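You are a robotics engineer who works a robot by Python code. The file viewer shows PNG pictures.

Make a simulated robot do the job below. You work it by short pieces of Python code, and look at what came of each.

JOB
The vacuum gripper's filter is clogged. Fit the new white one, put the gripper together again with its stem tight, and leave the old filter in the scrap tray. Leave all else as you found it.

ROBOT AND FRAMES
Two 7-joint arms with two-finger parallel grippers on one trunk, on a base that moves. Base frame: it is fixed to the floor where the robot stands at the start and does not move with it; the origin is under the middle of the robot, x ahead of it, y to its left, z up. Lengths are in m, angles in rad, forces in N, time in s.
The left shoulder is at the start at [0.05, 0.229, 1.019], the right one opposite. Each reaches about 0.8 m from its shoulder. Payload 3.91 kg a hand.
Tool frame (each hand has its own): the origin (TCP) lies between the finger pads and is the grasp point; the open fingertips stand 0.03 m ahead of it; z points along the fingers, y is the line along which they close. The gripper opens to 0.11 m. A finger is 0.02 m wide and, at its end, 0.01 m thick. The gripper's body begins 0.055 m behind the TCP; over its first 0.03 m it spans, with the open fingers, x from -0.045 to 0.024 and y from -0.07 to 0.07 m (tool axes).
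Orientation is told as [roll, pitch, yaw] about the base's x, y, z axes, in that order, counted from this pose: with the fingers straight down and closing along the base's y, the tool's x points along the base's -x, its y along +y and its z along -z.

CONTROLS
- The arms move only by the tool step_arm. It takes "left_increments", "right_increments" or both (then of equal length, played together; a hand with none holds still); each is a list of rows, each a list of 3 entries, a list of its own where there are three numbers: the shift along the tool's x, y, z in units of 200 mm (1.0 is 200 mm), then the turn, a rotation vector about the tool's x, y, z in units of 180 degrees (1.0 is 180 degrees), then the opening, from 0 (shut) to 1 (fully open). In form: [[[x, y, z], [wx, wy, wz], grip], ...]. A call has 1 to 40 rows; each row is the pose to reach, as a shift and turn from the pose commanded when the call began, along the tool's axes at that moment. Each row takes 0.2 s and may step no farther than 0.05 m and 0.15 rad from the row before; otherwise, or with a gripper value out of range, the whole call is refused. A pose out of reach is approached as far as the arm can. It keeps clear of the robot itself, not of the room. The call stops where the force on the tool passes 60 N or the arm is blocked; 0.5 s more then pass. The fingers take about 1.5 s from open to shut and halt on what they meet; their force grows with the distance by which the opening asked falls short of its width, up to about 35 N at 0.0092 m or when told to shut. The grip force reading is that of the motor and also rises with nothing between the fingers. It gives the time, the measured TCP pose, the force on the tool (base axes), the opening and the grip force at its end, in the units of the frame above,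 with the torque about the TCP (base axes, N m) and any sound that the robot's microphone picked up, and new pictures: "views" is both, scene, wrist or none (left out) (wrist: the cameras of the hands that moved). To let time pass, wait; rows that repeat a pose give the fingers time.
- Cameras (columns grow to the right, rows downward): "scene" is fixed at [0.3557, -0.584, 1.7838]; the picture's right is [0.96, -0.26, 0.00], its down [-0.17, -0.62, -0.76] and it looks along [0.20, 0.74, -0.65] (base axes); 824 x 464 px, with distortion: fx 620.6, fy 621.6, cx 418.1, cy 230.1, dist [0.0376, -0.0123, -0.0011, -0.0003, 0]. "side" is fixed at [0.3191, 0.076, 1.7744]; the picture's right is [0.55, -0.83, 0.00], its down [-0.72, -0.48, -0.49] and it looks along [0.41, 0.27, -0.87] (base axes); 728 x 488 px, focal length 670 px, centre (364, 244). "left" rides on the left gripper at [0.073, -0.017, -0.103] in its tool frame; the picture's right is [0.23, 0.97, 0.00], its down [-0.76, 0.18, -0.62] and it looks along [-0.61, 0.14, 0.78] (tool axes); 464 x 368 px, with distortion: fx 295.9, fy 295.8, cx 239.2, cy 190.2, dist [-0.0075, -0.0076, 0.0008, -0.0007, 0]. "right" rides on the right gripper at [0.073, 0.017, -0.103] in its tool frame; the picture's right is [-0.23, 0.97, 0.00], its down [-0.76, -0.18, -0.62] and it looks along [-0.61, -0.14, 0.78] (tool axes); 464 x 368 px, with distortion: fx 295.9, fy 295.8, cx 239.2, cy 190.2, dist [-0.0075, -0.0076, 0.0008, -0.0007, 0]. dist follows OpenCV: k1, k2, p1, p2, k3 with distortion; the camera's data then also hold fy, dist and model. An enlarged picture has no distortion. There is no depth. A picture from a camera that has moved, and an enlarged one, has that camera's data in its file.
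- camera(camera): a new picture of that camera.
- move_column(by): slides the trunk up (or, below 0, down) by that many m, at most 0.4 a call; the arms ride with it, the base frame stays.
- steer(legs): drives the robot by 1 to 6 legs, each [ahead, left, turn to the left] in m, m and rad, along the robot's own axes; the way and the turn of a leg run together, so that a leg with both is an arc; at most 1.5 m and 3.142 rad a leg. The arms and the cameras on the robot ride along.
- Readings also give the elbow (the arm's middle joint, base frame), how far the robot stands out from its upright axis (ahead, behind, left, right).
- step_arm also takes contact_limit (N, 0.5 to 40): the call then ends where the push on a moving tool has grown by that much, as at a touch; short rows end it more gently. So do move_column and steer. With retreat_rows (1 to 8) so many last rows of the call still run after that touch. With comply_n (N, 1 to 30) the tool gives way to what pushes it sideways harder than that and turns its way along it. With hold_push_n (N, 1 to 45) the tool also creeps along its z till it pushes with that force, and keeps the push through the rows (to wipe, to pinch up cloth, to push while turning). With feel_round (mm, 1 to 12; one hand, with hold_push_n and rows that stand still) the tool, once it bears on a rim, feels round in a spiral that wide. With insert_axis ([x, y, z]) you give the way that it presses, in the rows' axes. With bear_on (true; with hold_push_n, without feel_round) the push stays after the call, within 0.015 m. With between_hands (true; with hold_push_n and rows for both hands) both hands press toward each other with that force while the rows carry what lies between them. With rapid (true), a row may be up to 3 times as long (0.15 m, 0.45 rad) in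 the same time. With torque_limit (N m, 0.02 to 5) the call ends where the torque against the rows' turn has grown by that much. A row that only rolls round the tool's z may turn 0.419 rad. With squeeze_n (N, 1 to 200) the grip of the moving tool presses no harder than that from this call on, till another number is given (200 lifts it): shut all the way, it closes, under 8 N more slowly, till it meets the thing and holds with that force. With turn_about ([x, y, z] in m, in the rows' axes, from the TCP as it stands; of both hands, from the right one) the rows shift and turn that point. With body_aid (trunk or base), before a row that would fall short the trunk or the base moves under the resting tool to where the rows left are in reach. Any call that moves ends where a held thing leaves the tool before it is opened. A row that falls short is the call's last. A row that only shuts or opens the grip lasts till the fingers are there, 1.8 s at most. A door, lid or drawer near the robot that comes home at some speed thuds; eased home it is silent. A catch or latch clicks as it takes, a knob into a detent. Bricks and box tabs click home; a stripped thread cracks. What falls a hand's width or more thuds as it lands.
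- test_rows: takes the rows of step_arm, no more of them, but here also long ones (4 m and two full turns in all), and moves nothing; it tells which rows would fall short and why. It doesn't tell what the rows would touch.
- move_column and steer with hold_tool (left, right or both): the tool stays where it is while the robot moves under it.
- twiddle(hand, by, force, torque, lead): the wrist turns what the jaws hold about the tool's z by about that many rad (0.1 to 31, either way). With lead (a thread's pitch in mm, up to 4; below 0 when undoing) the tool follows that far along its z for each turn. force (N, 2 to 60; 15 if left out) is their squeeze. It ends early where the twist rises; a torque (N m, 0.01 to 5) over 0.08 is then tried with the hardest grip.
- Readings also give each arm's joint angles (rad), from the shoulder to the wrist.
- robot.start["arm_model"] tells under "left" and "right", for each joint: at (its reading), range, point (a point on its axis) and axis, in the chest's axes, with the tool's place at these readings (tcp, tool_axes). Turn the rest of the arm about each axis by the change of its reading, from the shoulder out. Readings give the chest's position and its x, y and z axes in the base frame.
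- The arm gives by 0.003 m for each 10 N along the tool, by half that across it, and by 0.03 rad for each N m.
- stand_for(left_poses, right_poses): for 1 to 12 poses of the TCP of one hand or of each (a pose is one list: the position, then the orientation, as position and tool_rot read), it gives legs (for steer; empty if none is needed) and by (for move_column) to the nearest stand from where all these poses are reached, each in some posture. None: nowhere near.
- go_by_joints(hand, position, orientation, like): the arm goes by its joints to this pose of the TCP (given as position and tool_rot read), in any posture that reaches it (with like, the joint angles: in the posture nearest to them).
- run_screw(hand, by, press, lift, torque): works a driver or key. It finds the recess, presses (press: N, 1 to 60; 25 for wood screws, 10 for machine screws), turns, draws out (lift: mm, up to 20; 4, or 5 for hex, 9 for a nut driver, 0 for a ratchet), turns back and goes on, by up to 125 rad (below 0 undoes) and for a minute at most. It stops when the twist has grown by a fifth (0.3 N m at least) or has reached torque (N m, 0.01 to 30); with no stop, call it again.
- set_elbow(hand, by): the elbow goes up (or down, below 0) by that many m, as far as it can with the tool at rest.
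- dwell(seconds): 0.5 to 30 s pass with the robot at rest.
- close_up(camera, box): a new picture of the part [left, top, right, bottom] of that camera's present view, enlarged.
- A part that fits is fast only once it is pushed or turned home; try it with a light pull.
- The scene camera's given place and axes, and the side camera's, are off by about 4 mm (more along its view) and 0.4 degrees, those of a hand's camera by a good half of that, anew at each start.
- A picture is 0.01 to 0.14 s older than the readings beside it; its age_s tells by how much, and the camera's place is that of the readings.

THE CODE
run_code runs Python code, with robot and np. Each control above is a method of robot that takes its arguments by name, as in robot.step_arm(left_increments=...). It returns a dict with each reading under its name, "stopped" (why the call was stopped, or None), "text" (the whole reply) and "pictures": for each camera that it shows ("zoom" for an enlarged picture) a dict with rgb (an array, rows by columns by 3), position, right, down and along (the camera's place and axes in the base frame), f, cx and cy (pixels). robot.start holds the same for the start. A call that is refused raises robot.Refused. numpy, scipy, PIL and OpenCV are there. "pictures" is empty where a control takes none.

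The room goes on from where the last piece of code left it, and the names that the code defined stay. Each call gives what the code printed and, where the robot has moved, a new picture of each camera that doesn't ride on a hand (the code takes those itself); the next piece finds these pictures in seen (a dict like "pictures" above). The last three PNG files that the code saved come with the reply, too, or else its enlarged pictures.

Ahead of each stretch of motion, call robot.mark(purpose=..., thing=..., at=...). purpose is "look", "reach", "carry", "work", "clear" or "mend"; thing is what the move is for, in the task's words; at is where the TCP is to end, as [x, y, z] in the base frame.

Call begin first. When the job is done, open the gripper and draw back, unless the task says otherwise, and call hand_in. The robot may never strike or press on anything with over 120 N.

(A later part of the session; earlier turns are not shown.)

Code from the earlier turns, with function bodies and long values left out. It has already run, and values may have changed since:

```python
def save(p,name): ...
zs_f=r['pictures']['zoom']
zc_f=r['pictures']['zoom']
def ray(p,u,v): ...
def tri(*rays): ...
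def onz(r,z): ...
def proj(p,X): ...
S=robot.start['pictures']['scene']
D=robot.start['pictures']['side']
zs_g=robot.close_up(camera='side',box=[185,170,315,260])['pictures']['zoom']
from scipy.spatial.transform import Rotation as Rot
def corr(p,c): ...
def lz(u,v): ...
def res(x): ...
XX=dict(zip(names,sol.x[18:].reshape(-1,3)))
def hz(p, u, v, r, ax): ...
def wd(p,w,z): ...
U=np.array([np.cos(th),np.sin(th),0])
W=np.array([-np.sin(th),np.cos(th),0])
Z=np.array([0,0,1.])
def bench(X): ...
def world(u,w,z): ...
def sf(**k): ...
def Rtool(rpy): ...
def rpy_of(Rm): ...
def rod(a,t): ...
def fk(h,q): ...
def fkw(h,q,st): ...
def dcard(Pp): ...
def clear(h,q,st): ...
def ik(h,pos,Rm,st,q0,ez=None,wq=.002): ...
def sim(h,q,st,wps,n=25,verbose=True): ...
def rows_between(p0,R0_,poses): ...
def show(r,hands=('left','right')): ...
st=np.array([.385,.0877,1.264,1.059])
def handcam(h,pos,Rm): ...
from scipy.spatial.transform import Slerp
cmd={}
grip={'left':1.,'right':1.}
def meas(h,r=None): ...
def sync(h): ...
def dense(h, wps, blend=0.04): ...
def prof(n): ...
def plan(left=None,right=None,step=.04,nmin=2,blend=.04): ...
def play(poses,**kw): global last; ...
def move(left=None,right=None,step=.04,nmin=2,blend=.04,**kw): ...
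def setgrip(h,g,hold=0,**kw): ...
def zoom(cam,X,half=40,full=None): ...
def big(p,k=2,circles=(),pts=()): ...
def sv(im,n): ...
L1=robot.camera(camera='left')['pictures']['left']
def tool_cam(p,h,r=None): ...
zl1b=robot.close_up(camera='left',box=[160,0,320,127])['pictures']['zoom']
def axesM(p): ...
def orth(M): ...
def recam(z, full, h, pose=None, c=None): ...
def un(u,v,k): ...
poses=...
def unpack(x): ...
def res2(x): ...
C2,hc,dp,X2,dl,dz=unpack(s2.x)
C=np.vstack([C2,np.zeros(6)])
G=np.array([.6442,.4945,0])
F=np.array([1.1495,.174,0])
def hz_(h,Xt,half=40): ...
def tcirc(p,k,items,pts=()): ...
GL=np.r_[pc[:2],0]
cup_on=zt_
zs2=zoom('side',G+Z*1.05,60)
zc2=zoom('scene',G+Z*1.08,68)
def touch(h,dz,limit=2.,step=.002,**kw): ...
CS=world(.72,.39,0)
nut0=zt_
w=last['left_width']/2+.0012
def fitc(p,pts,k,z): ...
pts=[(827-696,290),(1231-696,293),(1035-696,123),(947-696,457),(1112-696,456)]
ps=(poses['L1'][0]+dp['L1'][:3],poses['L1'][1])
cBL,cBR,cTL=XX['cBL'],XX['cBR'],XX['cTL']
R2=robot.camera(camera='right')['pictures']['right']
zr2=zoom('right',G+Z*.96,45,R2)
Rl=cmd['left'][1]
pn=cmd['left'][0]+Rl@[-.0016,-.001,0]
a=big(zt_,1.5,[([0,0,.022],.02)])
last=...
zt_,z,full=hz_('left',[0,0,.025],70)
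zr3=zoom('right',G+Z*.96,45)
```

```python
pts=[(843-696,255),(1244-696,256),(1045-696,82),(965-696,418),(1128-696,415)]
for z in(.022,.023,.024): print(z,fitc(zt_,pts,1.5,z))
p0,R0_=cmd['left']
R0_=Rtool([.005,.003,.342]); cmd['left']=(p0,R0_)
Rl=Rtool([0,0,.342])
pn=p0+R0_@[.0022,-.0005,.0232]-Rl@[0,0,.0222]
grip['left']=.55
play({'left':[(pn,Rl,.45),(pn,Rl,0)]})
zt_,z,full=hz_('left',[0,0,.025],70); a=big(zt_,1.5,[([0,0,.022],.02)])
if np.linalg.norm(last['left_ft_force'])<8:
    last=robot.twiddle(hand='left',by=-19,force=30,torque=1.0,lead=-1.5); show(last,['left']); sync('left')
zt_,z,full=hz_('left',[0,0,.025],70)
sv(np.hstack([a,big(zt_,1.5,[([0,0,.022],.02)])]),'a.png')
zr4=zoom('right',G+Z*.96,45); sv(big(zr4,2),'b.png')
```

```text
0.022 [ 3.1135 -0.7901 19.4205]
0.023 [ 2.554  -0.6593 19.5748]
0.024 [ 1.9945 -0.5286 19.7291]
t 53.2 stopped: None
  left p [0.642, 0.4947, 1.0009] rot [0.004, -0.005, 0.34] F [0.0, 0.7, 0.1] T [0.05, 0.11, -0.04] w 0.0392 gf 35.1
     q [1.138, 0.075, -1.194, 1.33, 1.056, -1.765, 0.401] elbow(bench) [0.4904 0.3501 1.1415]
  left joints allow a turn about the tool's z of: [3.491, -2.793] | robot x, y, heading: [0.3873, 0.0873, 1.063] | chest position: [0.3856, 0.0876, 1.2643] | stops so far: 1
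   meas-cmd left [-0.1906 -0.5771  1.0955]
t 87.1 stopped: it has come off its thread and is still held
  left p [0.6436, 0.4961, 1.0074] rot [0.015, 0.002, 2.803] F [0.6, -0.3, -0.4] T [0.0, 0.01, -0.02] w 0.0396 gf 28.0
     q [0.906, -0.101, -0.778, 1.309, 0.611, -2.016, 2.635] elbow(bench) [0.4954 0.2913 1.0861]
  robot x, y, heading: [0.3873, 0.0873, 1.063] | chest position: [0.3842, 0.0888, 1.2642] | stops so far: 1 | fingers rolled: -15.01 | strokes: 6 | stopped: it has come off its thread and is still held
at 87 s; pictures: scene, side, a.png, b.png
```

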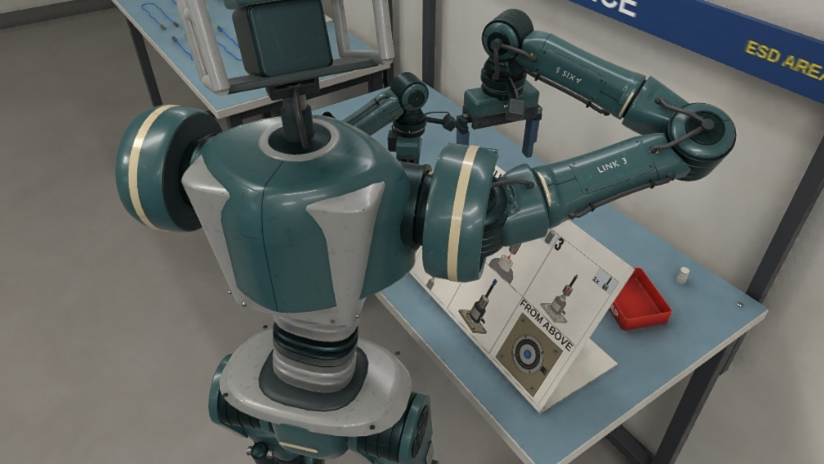

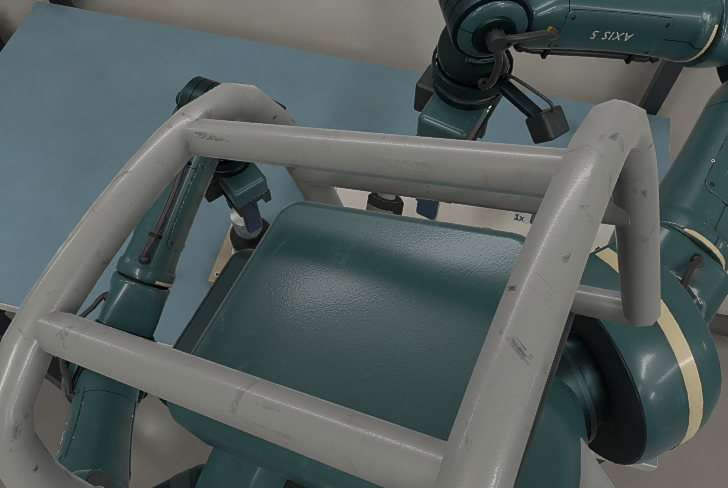

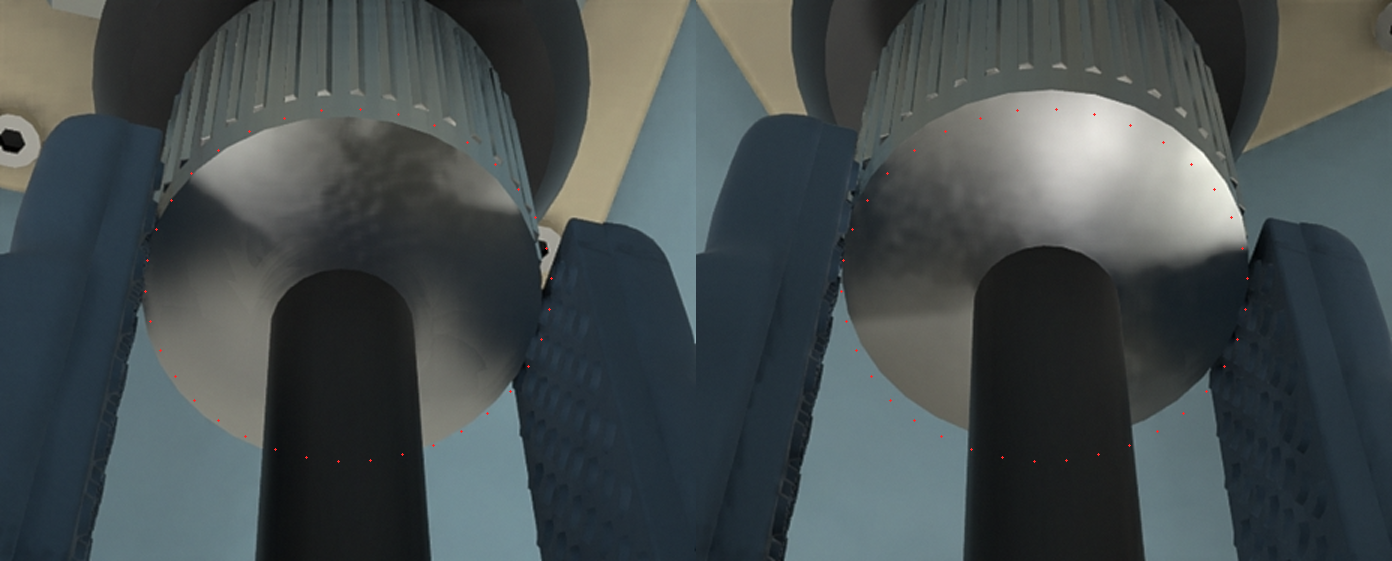

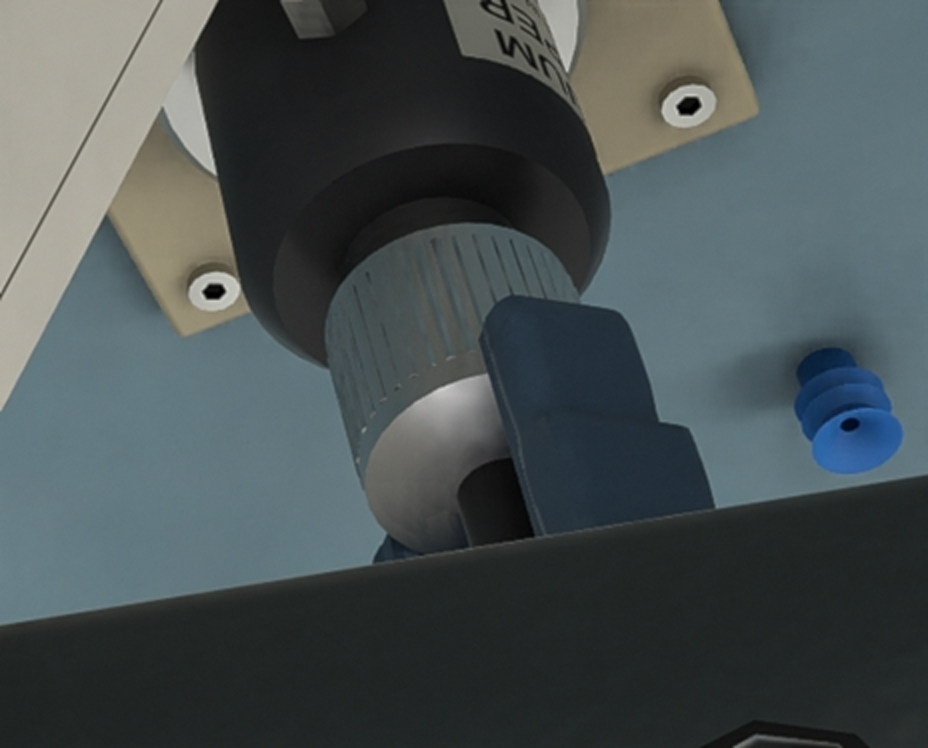

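```python
stem_off=last; stem_pic=zt_; stem_full=full
grip['left']=0
p0,R0_=cmd['left']; print(p0)
Rl=Rtool([0,0,2.803])
robot.mark(purpose='carry',thing='stem',at=list(map(float,world(.70,.47,1.07))))
n0=p0+R0_@[0,0,.05]
Rm=Slerp([0,1],Rot.from_matrix([R0_,Rl]))
rows=[]
for d,s in[(.003,0),(.008,.1),(.015,.25),(.024,.5),(.035,.7),(.045,.8),(.05,.8)]:
    Rr=Rm(s).as_matrix(); rows.append((n0+Z*d-Rr@[0,0,.05],Rr,0))
play({'left':rows})
zt_,z,full=hz_('left',[0,0,.025],70)
sv(np.hstack([big(full,1.5)[:550],big(zt_,1.5,[([0,0,.022],.02)])[:550]]),'a.png')
R5=robot.camera(camera='right')['pictures']['right']; zr5=zoom('right',G+Z*.96,45,R5); sv(big(zr5,2),'b.png')
zs5=zoom('side',G+Z*.97,60); sv(zs5['rgb'],'c.png')
```

```text
[0.6436 0.4961 1.0074]
t 88.8 stopped: None
  left p [0.6439, 0.4948, 1.0575] rot [0.006, 0.001, 2.802] F [-1.0, 0.7, -1.6] T [0.02, 0.04, 0.0] w 0.0392 gf 34.5
     q [1.098, -0.021, -0.932, 1.34, 0.904, -2.007, 2.793] elbow(bench) [0.506  0.332  1.1322]
  left joints allow a turn about the tool's z of: [5.934, -0.175] | robot x, y, heading: [0.3873, 0.0873, 1.063] | chest position: [0.3845, 0.088, 1.264] | stops so far: 1
   meas-cmd left [ 0.4238 -0.7075  0.0945]
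at 89 s; pictures: scene, side, a.png, b.png, c.png
```

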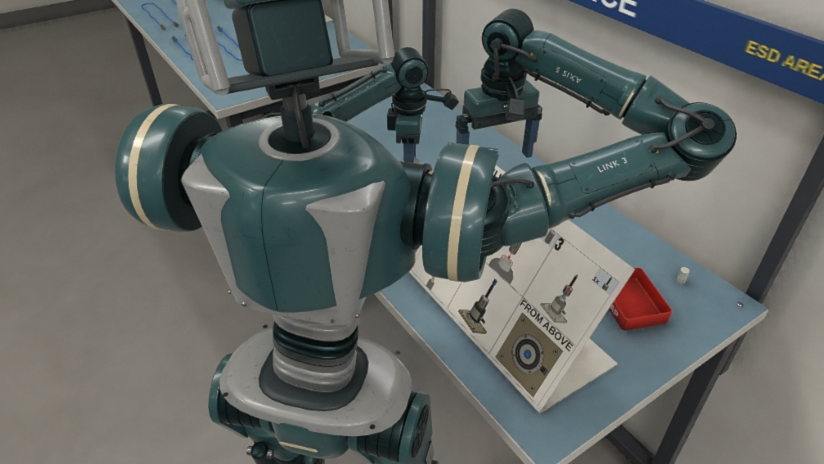

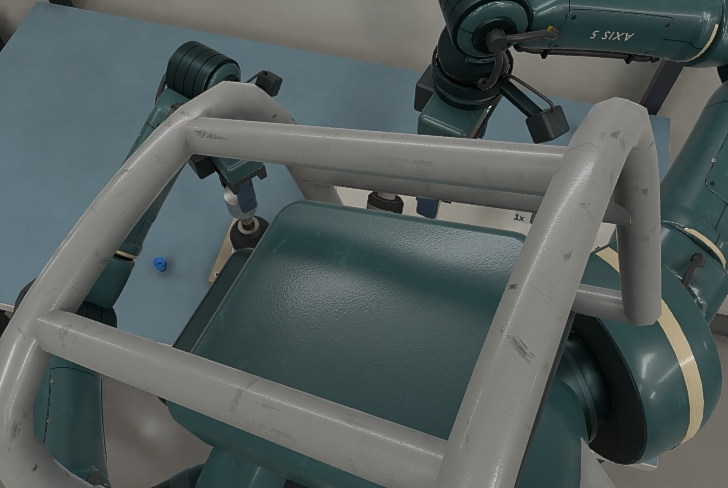

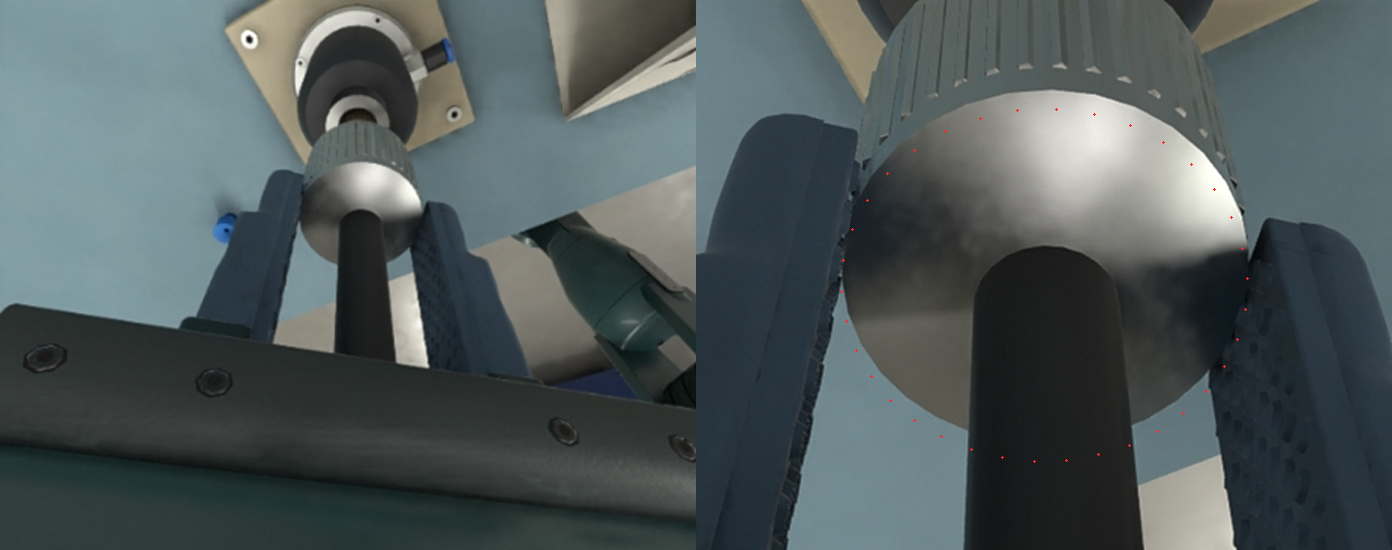

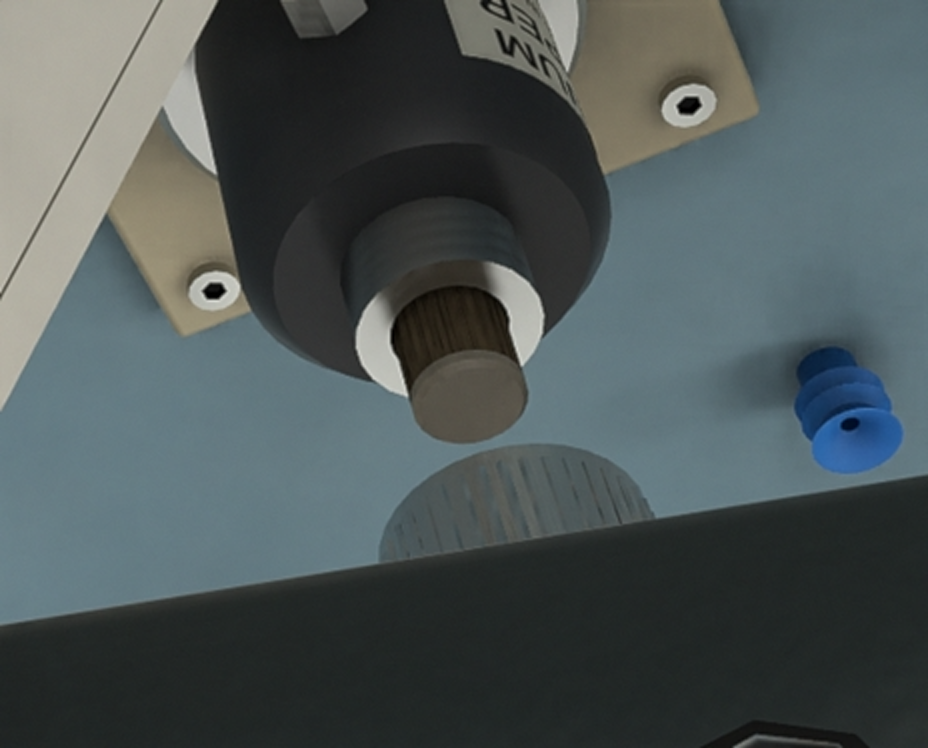

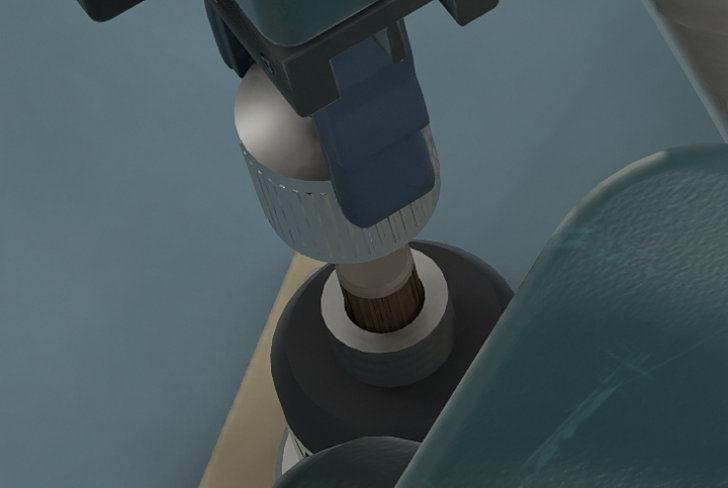

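```python
ps=(poses['R1'][0]+dp['R1'][:3],Rot.from_rotvec(dp['R1'][3:]).as_matrix()@poses['R1'][1])
g5=recam(zr5,R5,'right',ps)
axis=(G,Z)
print('filter top',tri(ray(g5,*un(470,399,2)),axis),'neck top',tri(ray(g5,*un(449.5,330,2)),axis),tri(ray(corr(zs5,C[1]),384.5,298),axis))
print('neck',fitc(corr(zs5,C[1]),[(321,300),(448,293),(386,352)],1,.953),'bore',fitc(corr(zs5,C[1]),[(343,299),(425.5,296),(385,333)],1,.953))
print('filter',fitc(g5,[(411.5,402),(528,393),(466,443)],2,.969))
def together(lw,rw,ldelay=0,rdelay=0,step=.04):
    a=plan(left=lw,step=step)['left']; b=plan(right=rw,step=step)['right']
    a=[(*cmd['left'],grip['left'])]*ldelay+a; b=[(*cmd['right'],grip['right'])]*rdelay+b
    n=max(len(a),len(b)); a+=[a[-1]]*(n-len(a)); b+=[b[-1]]*(n-len(b))
    def hp(p,Rm,h): return np.array([p+Rm@x for x in([0,0,.05],[0,0,0],[0,0,-.07],[0,0,-.13],[0,0,-.19],[.085,-.02 if h=='left' else .02,-.115])])
    d=[np.linalg.norm(hp(x[0],x[1],'left')[:,None]-hp(y[0],y[1],'right')[None],axis=2).min() for x,y in zip(a,b)]
    print(n,'min hand gap',np.round(d,2))
    return {'left':a,'right':b},min(d)
cmd['right']=(ps[0],Rtool([.0015,.0025,1.651]))
park=world(.69,.48,1.07)
pz,dm=together([(park,2.803,0)],[(G+Z*1.195,1.1,.4),(G+Z*1.035,1.1,.32)],rdelay=2)
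print(robot.test_rows(**{h+'_increments':rows_between(*cmd[h],p) for h,p in pz.items()})['text'])
print(last['right_joint angles'],bench(last['right_elbow']))
if dm>.14:
    robot.mark(purpose='reach',thing='old filter',at=[G[0],G[1],.986])
    play(pz)
    print(clear('right',np.array(last['right_joint angles']),st))
    zt_,z,full=hz_('right',[0,0,.068],45); old0=zt_
    sv(big(zt_,2,[([0,0,1.035-.969],.0095),([0,0,1.035-.953],.0158)]),'a.png')
    zs6=zoom('side',G+Z*.97,60); sv(zs6['rgb'],'b.png')
```

```text
filter top (array([0.6442, 0.4945, 0.9685]), [2.3116642291421655e-05, 2.3116642291209368e-05]) neck top (array([0.6442, 0.4945, 0.9518]), [1.5605914003268487e-05, 1.5605914003100033e-05]) (array([0.6442, 0.4945, 0.9525]), [1.3600143745189324e-05, 1.3600143745063656e-05])
neck [644.0748 494.3421  15.0008] bore [644.0169 494.3734   9.7481]
filter [644.4295 494.3337   9.0835]
16 min hand gap [0.26 0.29 0.31 0.32 0.32 0.32 0.31 0.29 0.25 0.21 0.19 0.19 0.19 0.19
 0.19 0.19]
every row is in reach
[1.965, 1.096, -1.414, 2.302, -1.084, 1.815, -2.454] [ 0.8664 -0.2875  1.3262]
t 92.4 stopped: None
  left p [0.4916, 0.6845, 1.0692] rot [-0.003, 0.001, 2.802] F [0.1, 1.0, -1.1] T [0.02, -0.01, -0.01] w 0.0392 gf 34.8
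     q [1.243, 0.459, -0.981, 1.227, 1.127, -1.862, 2.356] elbow(bench) [0.4042 0.4317 1.1804]
  right p [0.6416, 0.4945, 1.0356] rot [-0.004, 0.002, 1.103] F [-0.8, -1.2, 0.0] T [0.01, -0.02, 0.0] w 0.0354 gf 0.1
     q [1.627, 0.265, -1.766, 1.473, -1.497, 1.401, -1.991] elbow(bench) [ 0.8528 -0.0327  1.2748]
  left joints allow a turn about the tool's z of: [5.411, -0.698] | right joints allow a turn about the tool's z of: [5.061, -0.873] | robot x, y, heading: [0.3873, 0.0873, 1.063] | chest position: [0.3852, 0.0882, 1.2638] | stops so far: 1
   meas-cmd left [ 0.9281  2.0477 -0.8   ]
   meas-cmd right [-2.6 -0.   0.6]
[0.1585 0.1339 0.1211 0.1537]
at 92 s; pictures: scene, side, a.png, b.png
```

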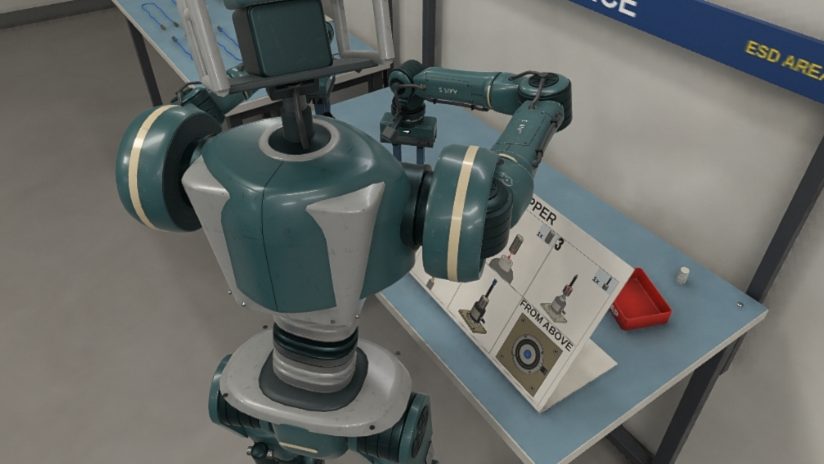

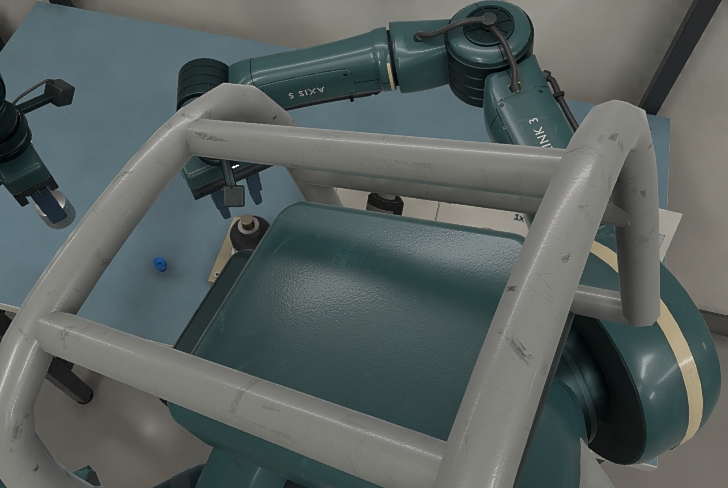

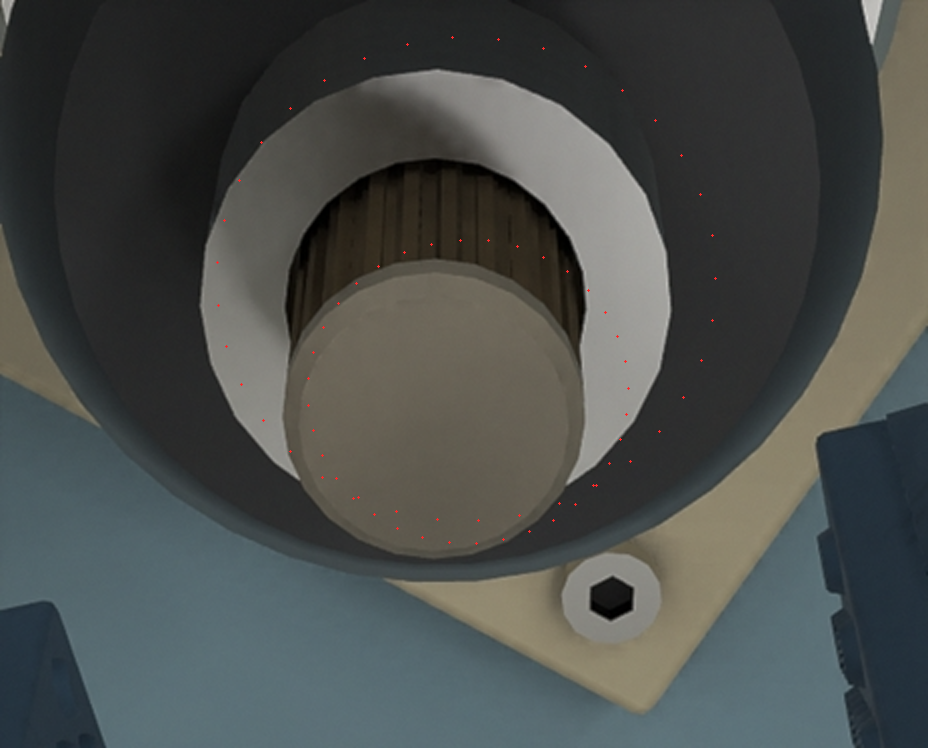

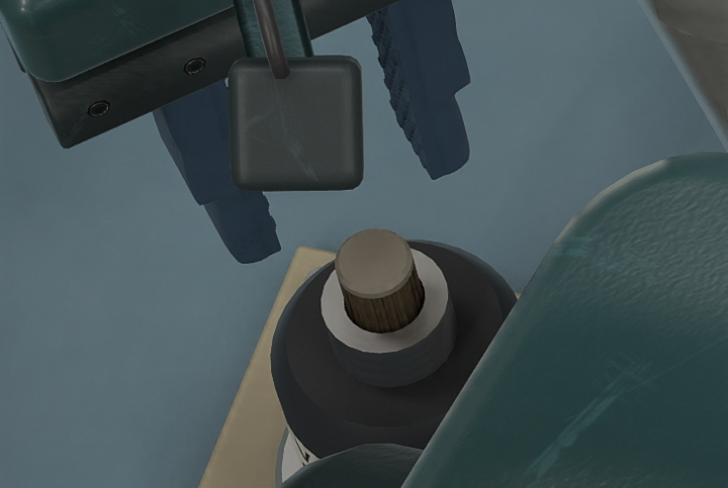

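```python
c1=fitc(old0,[(284,412),(584,407),(435,259),(435,557)],2,.0675); c2=fitc(old0,[(201,303),(671,300),(437,69),(300,480),(568,485)],2,.083); print(c1,c2)
p0,R0_=cmd['right']
Rr=Rtool([0,0,1.1]); R0_=Rtool([-.002,.001,1.101]); cmd['right']=(p0,R0_)
GR=p0+R0_@[c1[0]/1000,c1[1]/1000,.0675]; GR[2]=0; print(GR)
move(right=[(GR+Z*.986,Rr,.28)],nmin=5)
zt_,z,full=hz_('right',[0,0,.028],50); a=big(zt_,1.5,[([0,0,.0185],.009),([0,0,.034],.015)]); old1=zt_
setgrip('right',0,squeeze_n=20)
zt_,z,full=hz_('right',[0,0,.028],50); old2=zt_; old2full=full; old_r=last
sv(np.hstack([a,big(zt_,1.5,[([0,0,.0185],.009),([0,0,.034],.015)])]),'a.png')
zs7=zoom('side',G+Z*.97,60); sv(zs7['rgb'],'b.png')
print(clear('right',np.array(last['right_joint angles']),st))
zc_t=robot.close_up(camera='scene',box=[590,245,760,345])['pictures']['zoom']
tc=[tri(ray(corr(zs_f,C[1]),185,221),ray(corr(zc_f,C[0]),251,103))[0],tri(ray(corr(zs_f,C[1]),490,385),ray(corr(zc_f,C[0]),399,300))[0]]
tc.append(onz(ray(corr(zc_f,C[0]),192,343),(tc[0][2]+tc[1][2])/2)); print(tc,(tc[0]+tc[2])/2)
```

```text
[-1.2191 -2.3577  9.2404] [-0.9775 -2.1592 15.016 ]
[0.6469 0.4944 0.    ]
t 93.9 stopped: None
  right p [0.6467, 0.4954, 0.9871] rot [0.007, 0.005, 1.104] F [0.7, -0.5, -0.9] T [0.0, -0.04, 0.02] w 0.0324 gf 0.0
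     q [1.543, 0.264, -1.808, 1.44, -1.56, 1.323, -2.009] elbow(bench) [ 0.8517 -0.0324  1.2508]
  right joints allow a turn about the tool's z of: [4.887, -0.873] | robot x, y, heading: [0.3873, 0.0873, 1.063] | chest position: [0.3852, 0.0882, 1.2638] | stops so far: 1
   meas-cmd right [-0.244   1.0017  1.1   ]
t 95.4 stopped: None
  right p [0.6463, 0.4958, 0.987] rot [0.006, -0.003, 1.098] F [-2.0, 1.7, 1.1] T [0.05, 0.06, -0.06] w 0.0167 gf 20.4
     q [1.543, 0.264, -1.808, 1.443, -1.566, 1.321, -1.998] elbow(bench) [ 0.8517 -0.0324  1.2508]
  right joints allow a turn about the tool's z of: [4.887, -0.873] | robot x, y, heading: [0.3873, 0.0873, 1.063] | chest position: [0.385, 0.0883, 1.2638] | stops so far: 1
   meas-cmd right [-0.644   1.4017  1.    ]
[0.134  0.0943 0.1196 0.1282]
[array([1.0598, 0.2024, 0.8871]), array([1.0548, 0.0781, 0.8874]), array([0.9592, 0.0803, 0.8872])] [1.0095 0.1413 0.8872]
at 95 s; pictures: scene, side, a.png, b.png
```

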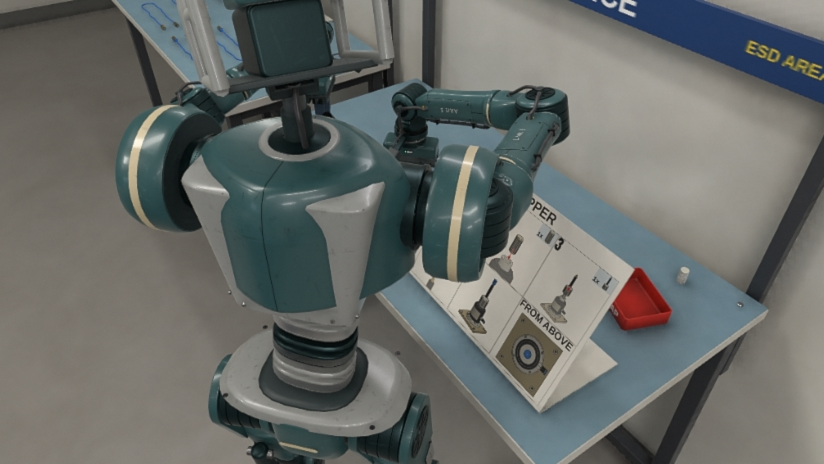

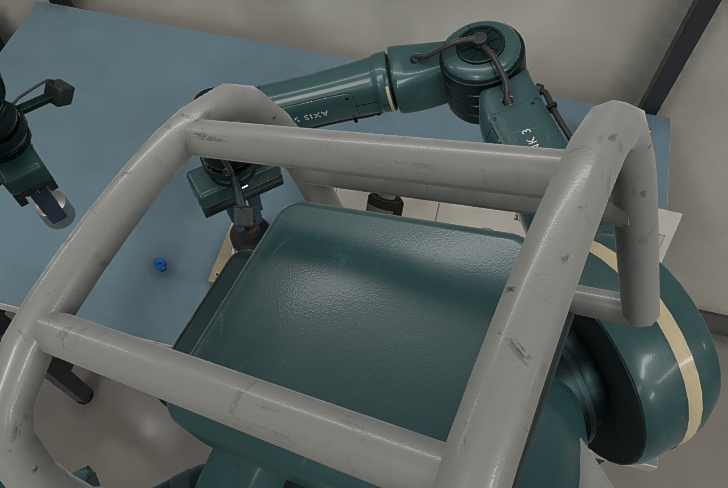

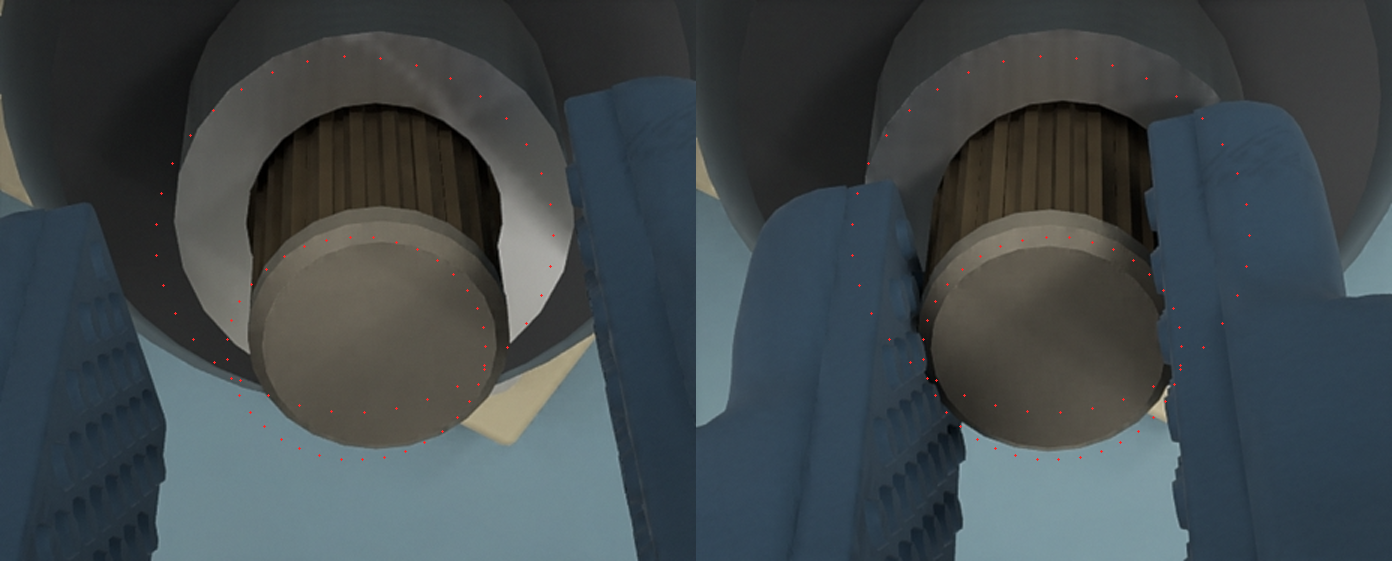

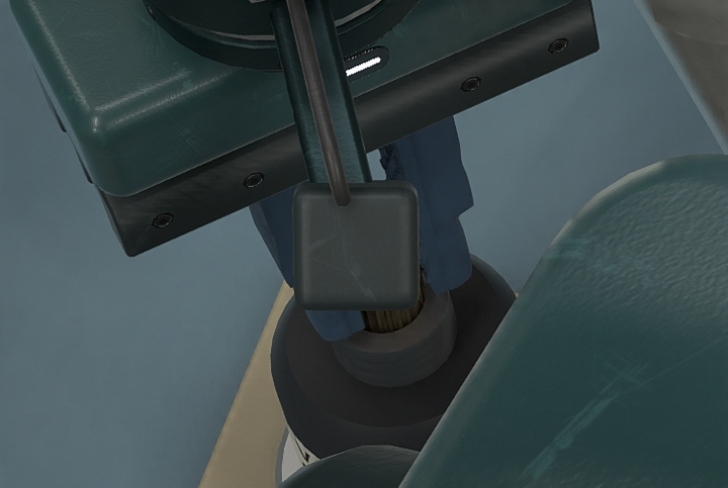

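```python
T=np.array([1.013,.1413,0])
def simrows(h,rows):
    q=np.array(last[h+'_joint angles']); mc=np.ones(5); me=0
    for p,Rm,g in rows:
        q,e=ik(h,p,Rm,st,q); mc=np.minimum(mc,np.r_[clear(h,q,st),dcard(p+Rm[:,2]*.05)]); me=max(me,e)
    print('clearance',mc,'err',me,'q',q); return mc
p0=cmd['right'][0]; sh=np.array([-.001,.0005,0])
robot.mark(purpose='work',thing='old filter',at=list(map(float,p0+Z*.035)))
play({'right':[(p0+sh+Z*d,Rr,0) for d in(.002,.006,.011,.018,.027,.035)]})
zt_,z,full=hz_('right',[0,0,.042],60); old3=zt_; a=big(zt_,1.5); old_r3=last
pz=plan(right=[(GR+Z*1.17,1.1,0),(world(.815,.16,1.215),.85,0),(world(.93,-.06,1.19),.1,0),(T+Z*1.07,-.2,0),(T+Z*.94,-.2,0)])
mc=simrows('right',pz['right']); print(len(pz['right']))
if last['right_width']>.015 and not last['stopped'] and mc[4]>.035 and mc[:2].min()>.075:
    robot.mark(purpose='carry',thing='old filter',at=[T[0],T[1],.903])
    play(pz); print(clear('right',np.array(last['right_joint angles']),st))
zt_,z,full=hz_('right',[0,0,.042],60)
sv(np.hstack([a,big(zt_,1.5)]),'a.png'); sv(big(full,2),'b.png')
```

```text
t 97.0 stopped: None
  right p [0.646, 0.4945, 1.0213] rot [-0.001, -0.001, 1.093] F [-0.3, 0.1, 0.2] T [-0.02, 0.02, 0.03] w 0.0167 gf 20.8
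     q [1.599, 0.276, -1.775, 1.471, -1.525, 1.377, -1.991] elbow(bench) [ 0.85   -0.0341  1.2706]
  right joints allow a turn about the tool's z of: [5.061, -0.873] | robot x, y, heading: [0.3873, 0.0873, 1.063] | chest position: [0.3851, 0.0882, 1.2638] | stops so far: 1
   meas-cmd right [ 0.056  -0.3983  0.3   ]
clearance [0.1535 0.1112 0.062  0.1155 0.043 ] err 3.8868145422553265e-06 q [ 1.6223  1.5261 -2.056   1.6528 -1.6062  1.1384 -1.7486]
26
t 102.7 stopped: None
  right p [1.0131, 0.1413, 0.939] rot [0.0, 0.0, -0.201] F [0.5, -0.4, -0.4] T [0.0, 0.02, 0.0] w 0.0167 gf 20.5
     q [1.48, 1.529, -1.913, 1.655, -1.614, 1.141, -1.745] elbow(bench) [ 0.8092 -0.3955  1.2539]
  right joints allow a turn about the tool's z of: [4.712, -1.222] | robot x, y, heading: [0.3873, 0.0873, 1.063] | chest position: [0.3856, 0.0875, 1.2645] | stops so far: 1
   meas-cmd right [ 0.1 -0.  -1. ]
[0.1643 0.1095 0.1761 0.134 ]
at 103 s; pictures: scene, side, a.png, b.png
```

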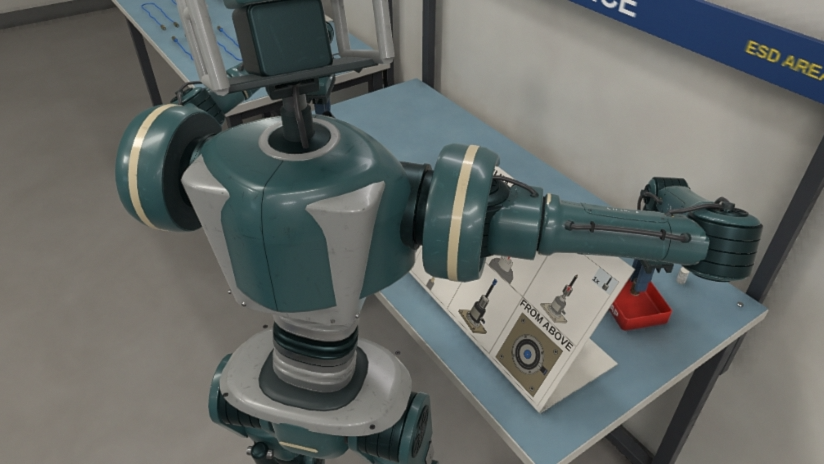

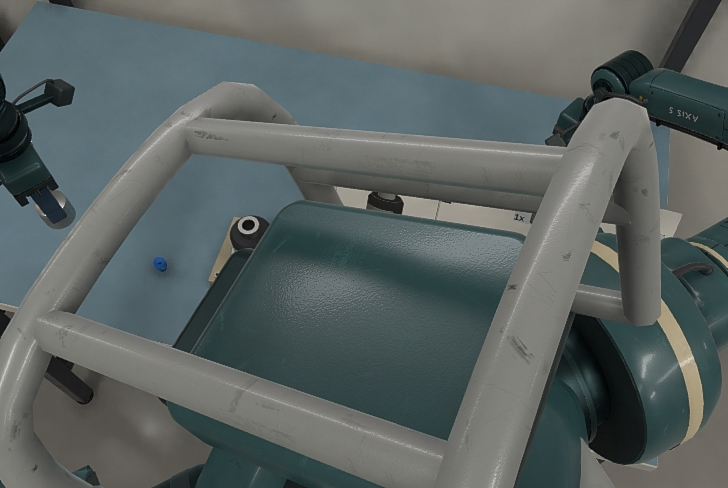

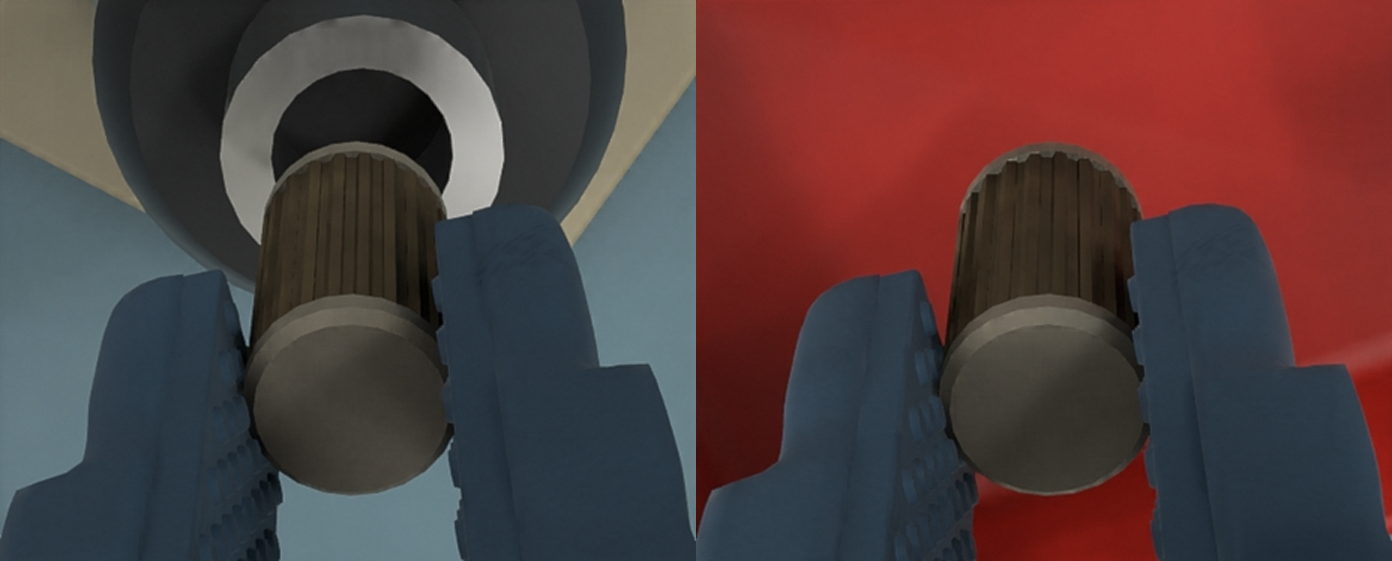

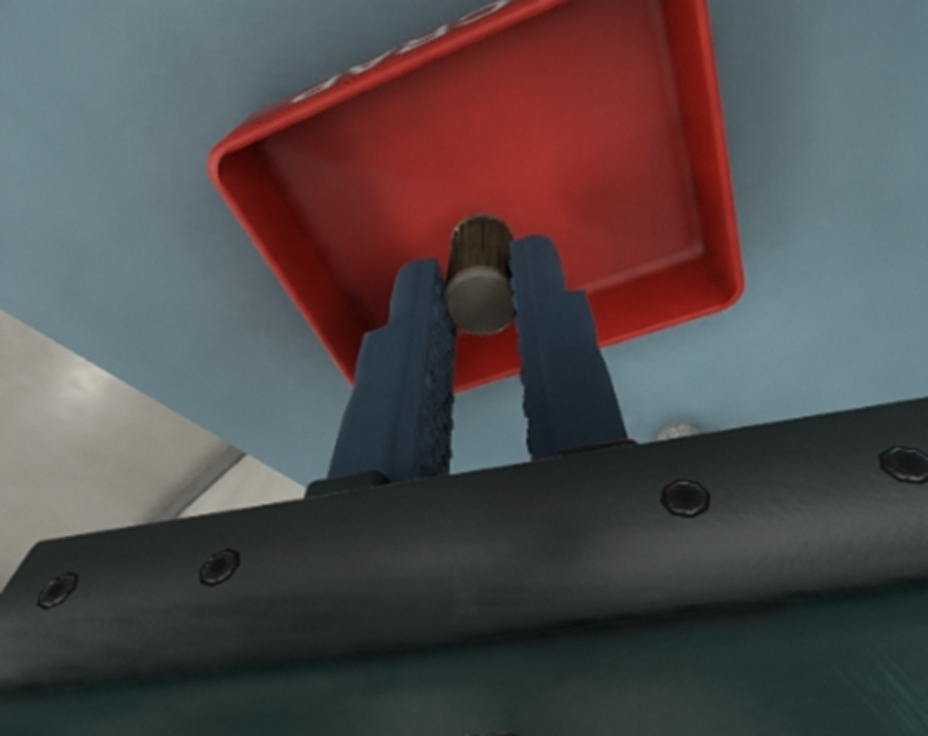

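```python
def descend(h,zs,limit=2.,**kw):
    p,Rm=cmd[h]
    r=play({h:[(np.r_[p[:2],z],Rm,grip[h]) for z in zs]},contact_limit=limit,**kw)
    if r['stopped']: cmd[h]=(np.r_[p[:2],meas(h)[0][2]],Rm)
    return r
r=descend('right',[.935,.93,.925,.92,.915,.911,.908,.906,.904,.902,.9,.898],2.)
print(clear('right',np.array(last['right_joint angles']),st))
if r['stopped'] and cmd['right'][0][2]<.909:
    robot.mark(purpose='clear',thing='old filter',at=[T[0],T[1],.95])
    setgrip('right',.3)
    pz=plan(right=[(T+Z*.965,-.2,.33),(F+Z*.96,-.2,.33),(F+Z*.935,-.2,.33)],step=.03,blend=.02)
    mc=simrows('right',pz['right'])
    if mc[:2].min()>.08:
        robot.mark(purpose='reach',thing='new white filter',at=[F[0],F[1],.902])
        play(pz); print(clear('right',np.array(last['right_joint angles']),st))
zt_,z,full=hz_('right',[0,0,.055],50); new0=zt_
sv(big(zt_,2,[([0,0,.935-.8834],.009),([0,0,.935-.852],.009)]),'a.png'); sv(big(full,2),'b.png')
sv(robot.close_up(camera='scene',box=[540,200,800,346])['pictures']['zoom']['rgb'],'c.png')
```

```text
t 105.0 stopped: stopped in row 9 (right hand): the force on the tool changed by as much as was asked; the commanded pose now lies on the row's line, as far along as the tool got
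  right p [1.0116, 0.1413, 0.9043] rot [0.0, 0.0, -0.201] F [0.3, 0.1, 0.7] T [-0.02, 0.02, 0.0] w 0.0167 gf 20.4
     q [1.408, 1.478, -1.944, 1.602, -1.607, 1.037, -1.744] elbow(bench) [ 0.8171 -0.388   1.2519]
  right joints allow a turn about the tool's z of: [4.712, -1.222] | robot x, y, heading: [0.3873, 0.0873, 1.063] | chest position: [0.3855, 0.0875, 1.2645] | stops so far: 1 | stopped in row 9 (right hand): the force on the tool changed by as much as was asked; the commanded pose now lies on the row's line, as far along as the tool got
   meas-cmd right [0. 0. 0.]
[0.1542 0.0999 0.1773 0.1502]
t 105.5 stopped: None
  right p [1.0116, 0.1412, 0.9043] rot [0.0, 0.0, -0.201] F [-0.4, -0.4, -0.2] T [0.0, -0.03, 0.03] w 0.0325 gf 0.1
     q [1.408, 1.478, -1.944, 1.602, -1.607, 1.037, -1.744] elbow(bench) [ 0.8171 -0.388   1.2519]
  right joints allow a turn about the tool's z of: [4.712, -1.222] | robot x, y, heading: [0.3873, 0.0873, 1.063] | chest position: [0.3855, 0.0875, 1.2645] | stops so far: 1
   meas-cmd right [-1.4 -0.1  0. ]
clearance [0.1155 0.1023 0.1771 0.1293 0.2613] err 1.374123839502145e-05 q [ 1.3607  1.1302 -1.8152  0.7836 -1.3169  1.2034 -2.2653]
t 107.9 stopped: None
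  right p [1.1476, 0.1748, 0.9341] rot [-0.001, 0.002, -0.201] F [0.2, 0.2, 0.5] T [0.0, 0.01, 0.03] w 0.0357 gf 0.0
     q [1.344, 1.138, -1.78, 0.799, -1.342, 1.211, -2.253] elbow(bench) [ 0.8651 -0.2967  1.2264]
  right joints allow a turn about the tool's z of: [5.236, -0.698] | robot x, y, heading: [0.3873, 0.0873, 1.063] | chest position: [0.3855, 0.0874, 1.2645] | stops so far: 1
   meas-cmd right [-1.9  0.8 -0.9]
[0.1144 0.1183 0.3155 0.2641]
at 108 s; pictures: scene, side, a.png, b.png, c.png
```

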